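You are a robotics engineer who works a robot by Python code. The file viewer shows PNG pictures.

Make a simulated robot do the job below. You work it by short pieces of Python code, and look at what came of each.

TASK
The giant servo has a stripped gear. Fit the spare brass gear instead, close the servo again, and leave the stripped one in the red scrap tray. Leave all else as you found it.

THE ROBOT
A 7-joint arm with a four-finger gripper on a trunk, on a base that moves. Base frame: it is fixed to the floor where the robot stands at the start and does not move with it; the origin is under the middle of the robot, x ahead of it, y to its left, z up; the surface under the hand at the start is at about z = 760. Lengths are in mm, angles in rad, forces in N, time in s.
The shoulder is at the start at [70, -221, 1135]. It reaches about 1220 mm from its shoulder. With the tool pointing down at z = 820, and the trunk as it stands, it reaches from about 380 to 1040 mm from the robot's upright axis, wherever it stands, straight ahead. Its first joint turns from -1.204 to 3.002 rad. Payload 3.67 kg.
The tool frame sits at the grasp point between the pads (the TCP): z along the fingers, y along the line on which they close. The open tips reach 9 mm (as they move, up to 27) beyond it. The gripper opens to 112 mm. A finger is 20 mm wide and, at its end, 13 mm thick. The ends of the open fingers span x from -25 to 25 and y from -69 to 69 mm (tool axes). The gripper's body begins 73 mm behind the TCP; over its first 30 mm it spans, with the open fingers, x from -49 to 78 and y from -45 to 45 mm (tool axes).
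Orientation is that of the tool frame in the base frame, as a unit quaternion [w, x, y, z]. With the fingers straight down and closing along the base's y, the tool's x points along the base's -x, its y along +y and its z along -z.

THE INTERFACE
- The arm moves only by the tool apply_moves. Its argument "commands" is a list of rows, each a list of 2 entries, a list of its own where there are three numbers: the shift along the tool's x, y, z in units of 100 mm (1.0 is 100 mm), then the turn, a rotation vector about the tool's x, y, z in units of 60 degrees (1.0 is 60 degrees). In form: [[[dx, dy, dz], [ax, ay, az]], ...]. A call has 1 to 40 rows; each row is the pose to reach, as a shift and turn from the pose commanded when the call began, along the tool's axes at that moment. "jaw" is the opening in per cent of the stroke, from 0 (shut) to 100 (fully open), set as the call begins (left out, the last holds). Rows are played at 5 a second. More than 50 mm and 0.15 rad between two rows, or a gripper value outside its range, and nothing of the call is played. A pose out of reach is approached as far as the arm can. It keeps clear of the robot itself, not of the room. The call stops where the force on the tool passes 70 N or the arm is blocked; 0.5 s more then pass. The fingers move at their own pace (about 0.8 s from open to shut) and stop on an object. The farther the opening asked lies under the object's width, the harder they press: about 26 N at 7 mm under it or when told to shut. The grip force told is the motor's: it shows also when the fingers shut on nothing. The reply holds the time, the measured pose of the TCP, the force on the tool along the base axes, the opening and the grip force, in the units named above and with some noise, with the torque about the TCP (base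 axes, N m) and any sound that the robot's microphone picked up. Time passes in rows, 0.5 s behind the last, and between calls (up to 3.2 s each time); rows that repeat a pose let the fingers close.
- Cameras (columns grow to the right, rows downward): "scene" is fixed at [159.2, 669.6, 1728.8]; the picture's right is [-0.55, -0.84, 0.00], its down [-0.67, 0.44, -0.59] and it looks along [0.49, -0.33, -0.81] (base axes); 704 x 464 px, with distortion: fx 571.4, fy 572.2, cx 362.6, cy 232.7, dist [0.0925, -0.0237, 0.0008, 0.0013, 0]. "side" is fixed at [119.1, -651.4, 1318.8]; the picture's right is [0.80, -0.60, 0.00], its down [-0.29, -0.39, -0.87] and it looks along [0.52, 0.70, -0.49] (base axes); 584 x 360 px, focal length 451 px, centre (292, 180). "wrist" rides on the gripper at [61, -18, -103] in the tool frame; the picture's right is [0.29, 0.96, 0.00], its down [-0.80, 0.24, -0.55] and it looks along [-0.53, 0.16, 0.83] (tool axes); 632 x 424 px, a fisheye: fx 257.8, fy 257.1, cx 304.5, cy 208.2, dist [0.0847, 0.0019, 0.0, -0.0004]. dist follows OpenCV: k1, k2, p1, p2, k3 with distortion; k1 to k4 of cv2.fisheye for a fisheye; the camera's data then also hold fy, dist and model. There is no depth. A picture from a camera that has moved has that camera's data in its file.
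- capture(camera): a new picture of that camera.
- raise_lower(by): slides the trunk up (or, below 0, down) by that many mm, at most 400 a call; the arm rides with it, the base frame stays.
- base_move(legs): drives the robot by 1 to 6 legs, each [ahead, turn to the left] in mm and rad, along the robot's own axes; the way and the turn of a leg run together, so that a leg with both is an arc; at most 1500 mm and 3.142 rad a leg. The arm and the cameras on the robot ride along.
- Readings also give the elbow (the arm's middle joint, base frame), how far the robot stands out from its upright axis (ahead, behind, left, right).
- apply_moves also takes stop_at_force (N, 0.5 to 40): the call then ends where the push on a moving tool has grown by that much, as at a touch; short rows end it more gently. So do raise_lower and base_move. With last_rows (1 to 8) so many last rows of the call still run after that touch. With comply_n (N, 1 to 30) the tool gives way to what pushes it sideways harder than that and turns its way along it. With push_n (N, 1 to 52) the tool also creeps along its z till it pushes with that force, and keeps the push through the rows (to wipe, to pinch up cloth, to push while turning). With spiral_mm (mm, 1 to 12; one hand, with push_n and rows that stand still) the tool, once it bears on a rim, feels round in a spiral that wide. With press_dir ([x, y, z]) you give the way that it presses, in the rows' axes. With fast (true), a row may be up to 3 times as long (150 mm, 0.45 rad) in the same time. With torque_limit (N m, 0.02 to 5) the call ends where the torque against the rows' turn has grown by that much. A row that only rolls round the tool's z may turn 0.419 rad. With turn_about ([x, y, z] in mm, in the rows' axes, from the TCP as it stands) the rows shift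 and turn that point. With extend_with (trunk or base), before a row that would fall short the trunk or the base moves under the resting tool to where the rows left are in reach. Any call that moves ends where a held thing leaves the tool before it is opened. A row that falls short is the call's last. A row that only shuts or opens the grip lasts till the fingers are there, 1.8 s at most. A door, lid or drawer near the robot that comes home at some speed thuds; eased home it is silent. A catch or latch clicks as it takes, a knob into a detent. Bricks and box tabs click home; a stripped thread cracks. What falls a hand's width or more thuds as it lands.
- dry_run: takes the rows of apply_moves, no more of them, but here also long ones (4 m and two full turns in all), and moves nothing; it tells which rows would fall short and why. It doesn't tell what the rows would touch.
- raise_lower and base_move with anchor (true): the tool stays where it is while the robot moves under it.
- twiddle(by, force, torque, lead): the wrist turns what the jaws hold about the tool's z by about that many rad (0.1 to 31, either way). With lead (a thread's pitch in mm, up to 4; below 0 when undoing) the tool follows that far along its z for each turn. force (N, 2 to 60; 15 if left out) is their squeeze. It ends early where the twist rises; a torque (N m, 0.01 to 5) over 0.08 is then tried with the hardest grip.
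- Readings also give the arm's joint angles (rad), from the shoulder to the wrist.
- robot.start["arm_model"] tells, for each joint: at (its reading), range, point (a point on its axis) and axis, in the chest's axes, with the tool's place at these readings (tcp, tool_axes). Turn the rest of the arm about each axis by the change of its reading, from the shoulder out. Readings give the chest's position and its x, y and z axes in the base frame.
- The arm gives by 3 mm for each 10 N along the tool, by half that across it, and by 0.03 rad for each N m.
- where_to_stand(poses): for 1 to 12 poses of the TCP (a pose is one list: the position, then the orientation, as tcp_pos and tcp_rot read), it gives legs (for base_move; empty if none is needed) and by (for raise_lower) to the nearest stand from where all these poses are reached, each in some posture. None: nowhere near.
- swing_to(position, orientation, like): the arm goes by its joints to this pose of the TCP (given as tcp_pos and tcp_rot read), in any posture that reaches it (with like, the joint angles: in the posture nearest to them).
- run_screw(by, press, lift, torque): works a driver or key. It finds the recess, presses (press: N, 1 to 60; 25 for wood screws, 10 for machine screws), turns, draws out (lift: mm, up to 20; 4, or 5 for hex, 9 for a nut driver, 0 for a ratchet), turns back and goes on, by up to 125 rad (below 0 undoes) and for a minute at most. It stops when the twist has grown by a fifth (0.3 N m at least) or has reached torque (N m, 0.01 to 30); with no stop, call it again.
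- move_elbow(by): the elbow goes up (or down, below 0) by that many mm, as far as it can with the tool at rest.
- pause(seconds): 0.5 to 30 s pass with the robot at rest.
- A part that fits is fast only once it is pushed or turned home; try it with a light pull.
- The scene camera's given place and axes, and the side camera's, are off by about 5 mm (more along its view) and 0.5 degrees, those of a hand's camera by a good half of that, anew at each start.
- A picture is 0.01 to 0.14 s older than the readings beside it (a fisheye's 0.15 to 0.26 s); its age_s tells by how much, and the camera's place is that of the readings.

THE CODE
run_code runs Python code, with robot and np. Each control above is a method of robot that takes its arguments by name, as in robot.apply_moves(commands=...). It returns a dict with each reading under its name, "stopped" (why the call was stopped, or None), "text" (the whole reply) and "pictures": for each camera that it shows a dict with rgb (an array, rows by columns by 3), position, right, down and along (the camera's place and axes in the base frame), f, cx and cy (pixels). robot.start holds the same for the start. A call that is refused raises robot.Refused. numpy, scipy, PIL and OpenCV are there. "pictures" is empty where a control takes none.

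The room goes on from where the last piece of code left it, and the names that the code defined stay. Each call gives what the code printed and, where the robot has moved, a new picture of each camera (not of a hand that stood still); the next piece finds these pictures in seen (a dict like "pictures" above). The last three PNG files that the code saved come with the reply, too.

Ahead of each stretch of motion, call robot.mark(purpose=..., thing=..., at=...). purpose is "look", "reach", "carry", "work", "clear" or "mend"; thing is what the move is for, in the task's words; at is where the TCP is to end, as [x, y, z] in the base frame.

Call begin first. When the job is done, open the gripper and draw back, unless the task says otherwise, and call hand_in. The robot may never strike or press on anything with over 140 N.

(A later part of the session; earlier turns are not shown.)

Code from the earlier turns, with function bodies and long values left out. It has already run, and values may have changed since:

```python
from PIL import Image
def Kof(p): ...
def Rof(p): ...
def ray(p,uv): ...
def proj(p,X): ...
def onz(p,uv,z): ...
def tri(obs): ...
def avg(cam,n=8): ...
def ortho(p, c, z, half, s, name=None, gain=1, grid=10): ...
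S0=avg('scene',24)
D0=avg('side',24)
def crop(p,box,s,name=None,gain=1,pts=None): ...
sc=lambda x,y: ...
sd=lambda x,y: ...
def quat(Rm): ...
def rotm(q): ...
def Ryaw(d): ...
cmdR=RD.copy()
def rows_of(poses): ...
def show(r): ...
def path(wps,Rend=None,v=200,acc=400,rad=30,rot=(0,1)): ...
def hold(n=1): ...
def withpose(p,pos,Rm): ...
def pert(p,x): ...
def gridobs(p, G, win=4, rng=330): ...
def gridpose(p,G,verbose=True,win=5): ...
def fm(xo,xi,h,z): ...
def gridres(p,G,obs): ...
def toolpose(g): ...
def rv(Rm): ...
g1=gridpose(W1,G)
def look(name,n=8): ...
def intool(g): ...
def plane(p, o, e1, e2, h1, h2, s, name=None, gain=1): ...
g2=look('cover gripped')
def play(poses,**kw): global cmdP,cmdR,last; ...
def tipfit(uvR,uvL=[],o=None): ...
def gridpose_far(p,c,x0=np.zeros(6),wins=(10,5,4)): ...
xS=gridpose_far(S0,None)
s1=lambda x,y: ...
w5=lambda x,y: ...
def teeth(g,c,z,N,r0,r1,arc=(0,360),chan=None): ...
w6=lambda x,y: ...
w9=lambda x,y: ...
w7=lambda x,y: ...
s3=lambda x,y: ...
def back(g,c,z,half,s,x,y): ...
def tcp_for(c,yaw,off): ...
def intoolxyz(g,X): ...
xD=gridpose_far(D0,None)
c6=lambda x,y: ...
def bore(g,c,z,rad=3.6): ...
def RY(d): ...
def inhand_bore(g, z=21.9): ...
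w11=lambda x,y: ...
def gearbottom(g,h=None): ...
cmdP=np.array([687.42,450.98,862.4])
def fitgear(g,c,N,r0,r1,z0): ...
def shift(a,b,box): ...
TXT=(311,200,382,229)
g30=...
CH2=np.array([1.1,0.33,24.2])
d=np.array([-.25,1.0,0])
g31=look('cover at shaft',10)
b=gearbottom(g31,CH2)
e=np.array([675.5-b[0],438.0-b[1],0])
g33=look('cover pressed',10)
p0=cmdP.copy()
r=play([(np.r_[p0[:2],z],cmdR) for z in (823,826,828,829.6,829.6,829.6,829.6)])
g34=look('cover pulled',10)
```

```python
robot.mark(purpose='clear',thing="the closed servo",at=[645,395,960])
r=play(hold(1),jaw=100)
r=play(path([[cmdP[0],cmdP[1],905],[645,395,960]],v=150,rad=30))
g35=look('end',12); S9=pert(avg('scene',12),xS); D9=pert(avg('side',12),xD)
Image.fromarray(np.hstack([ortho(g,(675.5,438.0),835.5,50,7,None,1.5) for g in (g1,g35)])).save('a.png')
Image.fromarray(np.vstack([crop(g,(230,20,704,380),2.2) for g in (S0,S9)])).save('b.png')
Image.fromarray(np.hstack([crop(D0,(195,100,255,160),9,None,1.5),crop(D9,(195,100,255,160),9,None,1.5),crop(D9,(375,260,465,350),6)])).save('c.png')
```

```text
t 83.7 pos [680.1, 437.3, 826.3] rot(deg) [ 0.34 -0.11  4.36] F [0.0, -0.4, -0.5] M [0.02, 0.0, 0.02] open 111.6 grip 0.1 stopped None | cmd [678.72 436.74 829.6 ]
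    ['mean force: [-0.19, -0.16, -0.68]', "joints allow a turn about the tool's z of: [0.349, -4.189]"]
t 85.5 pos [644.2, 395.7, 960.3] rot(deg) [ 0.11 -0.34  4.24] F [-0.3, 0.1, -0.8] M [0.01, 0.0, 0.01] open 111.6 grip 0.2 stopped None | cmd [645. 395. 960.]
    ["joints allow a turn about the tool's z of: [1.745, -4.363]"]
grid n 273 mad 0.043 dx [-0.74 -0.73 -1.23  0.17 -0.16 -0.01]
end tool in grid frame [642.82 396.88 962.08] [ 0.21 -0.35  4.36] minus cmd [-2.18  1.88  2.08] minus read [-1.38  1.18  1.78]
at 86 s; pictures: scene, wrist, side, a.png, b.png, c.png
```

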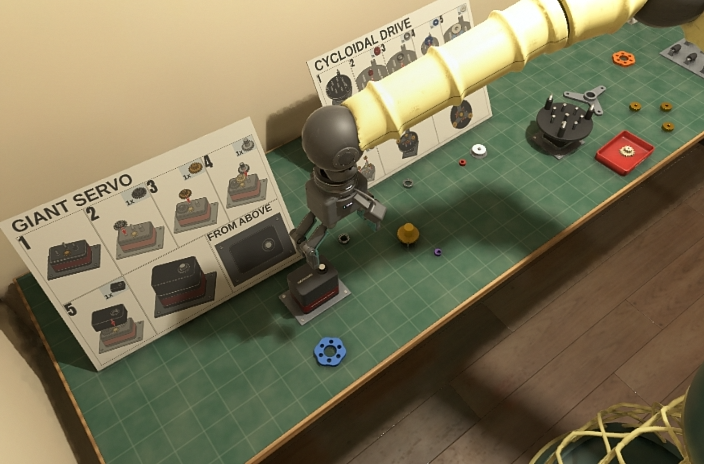

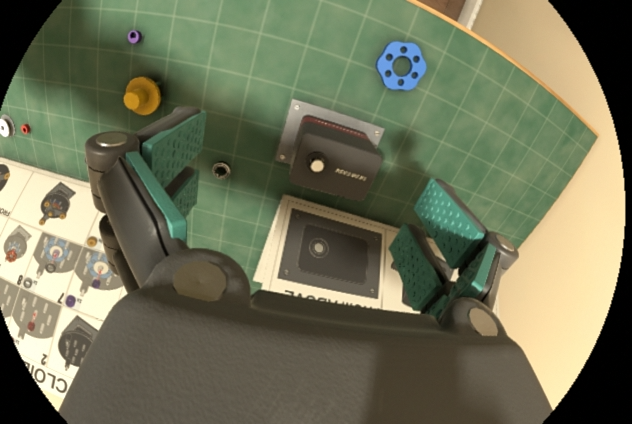

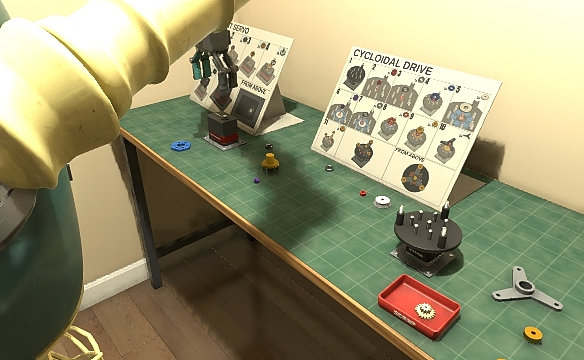

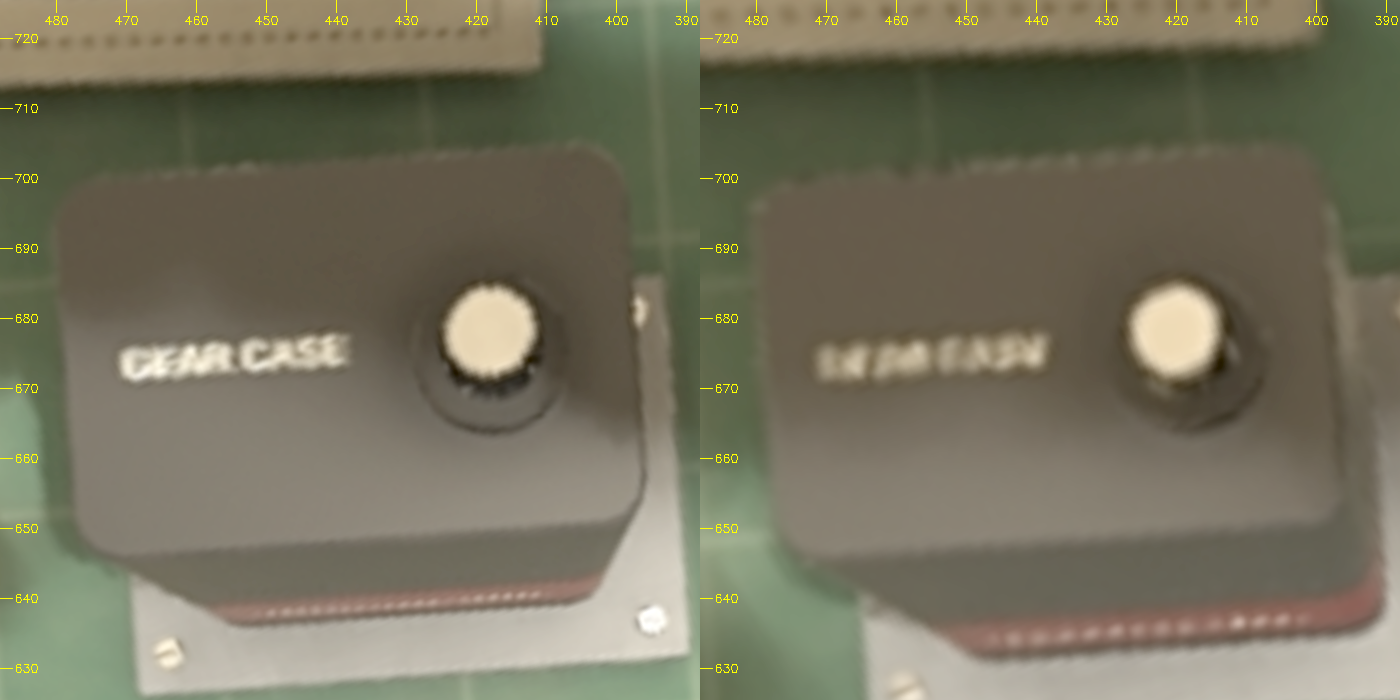

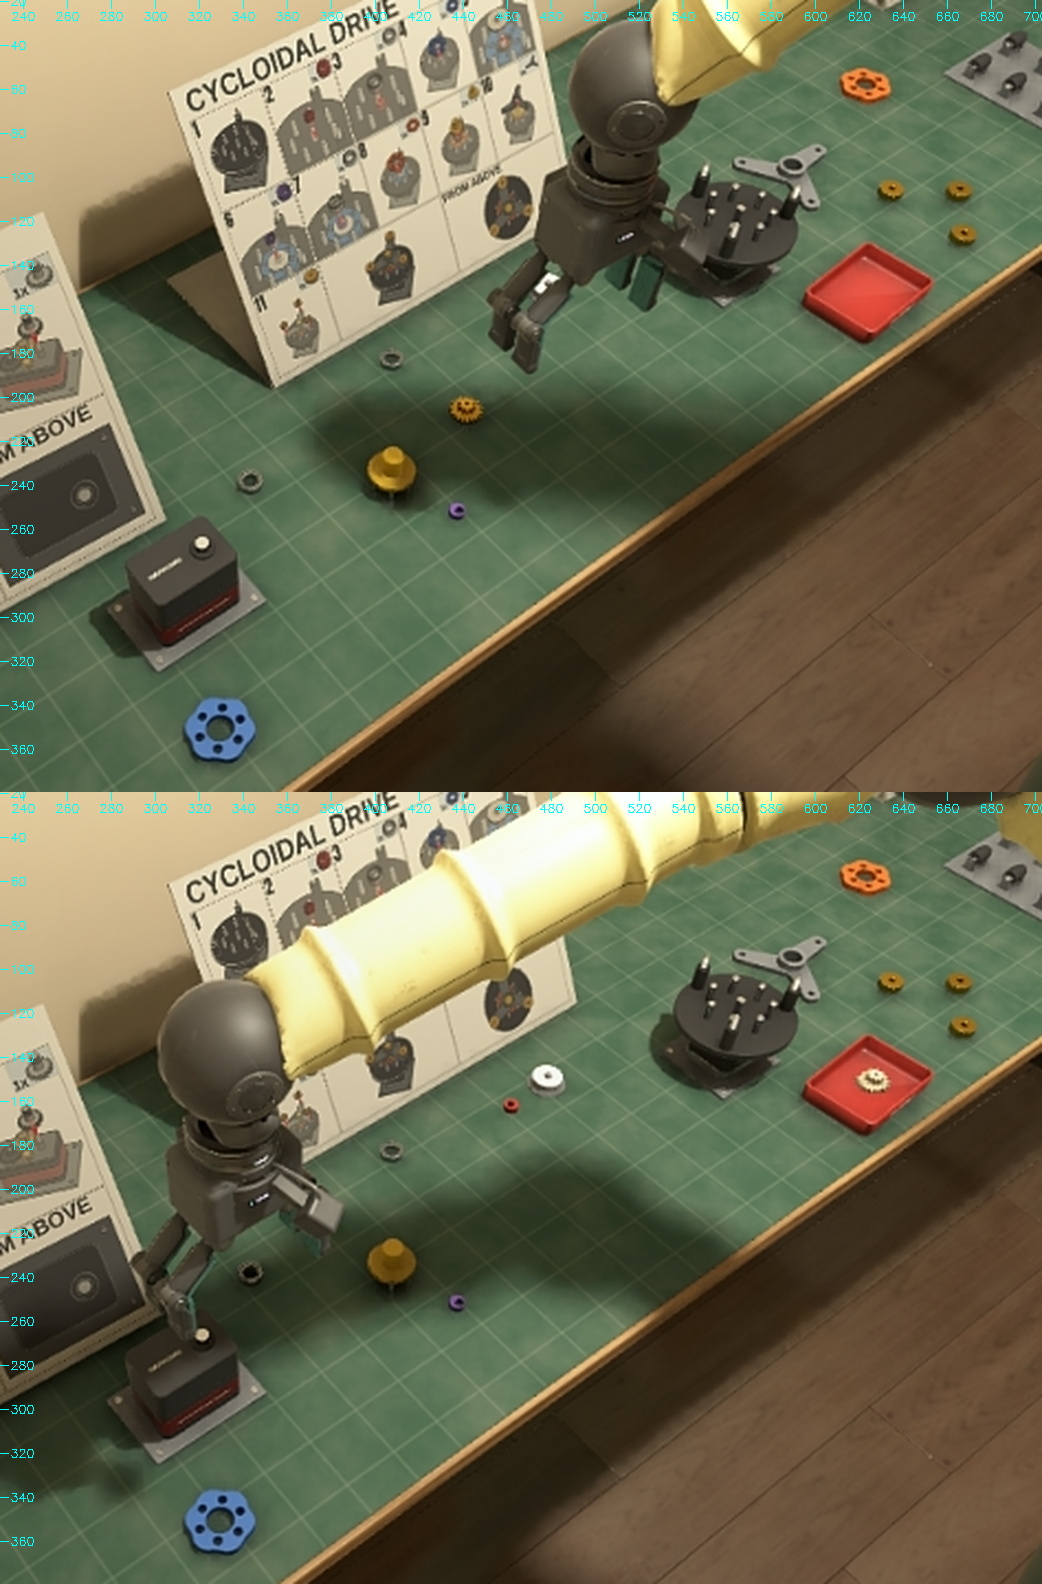

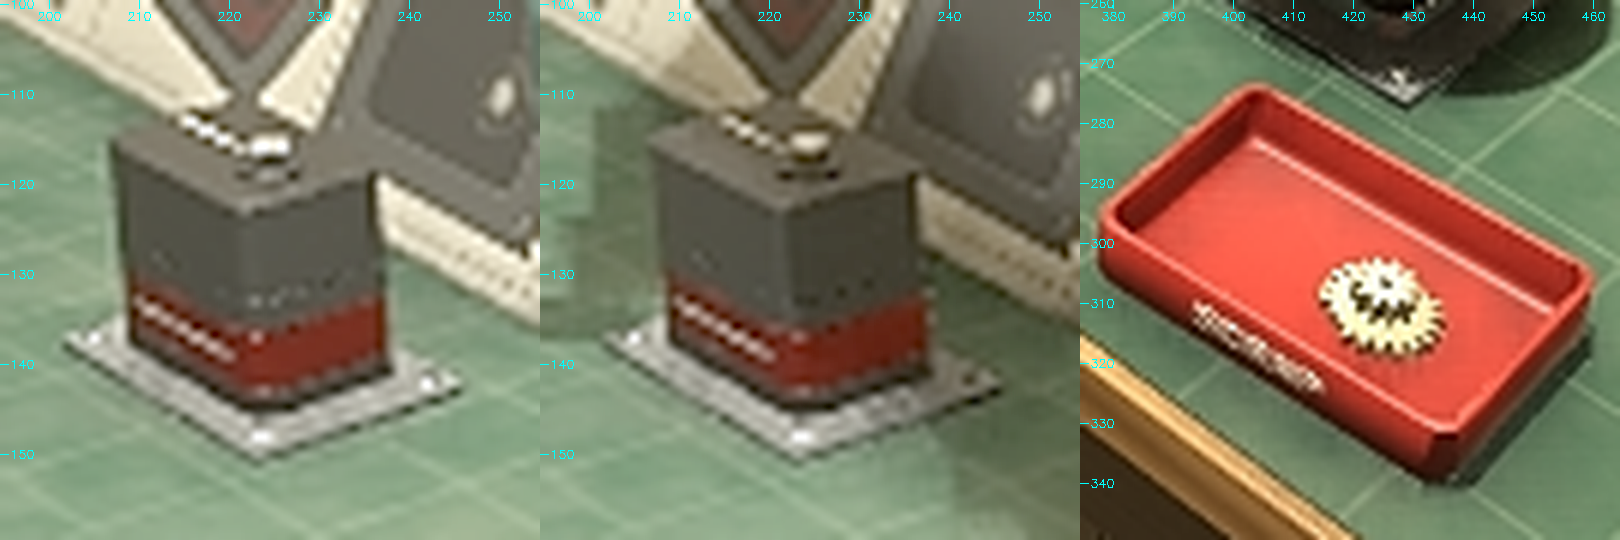

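Request:
hand_in()

```text
Handed in.
```

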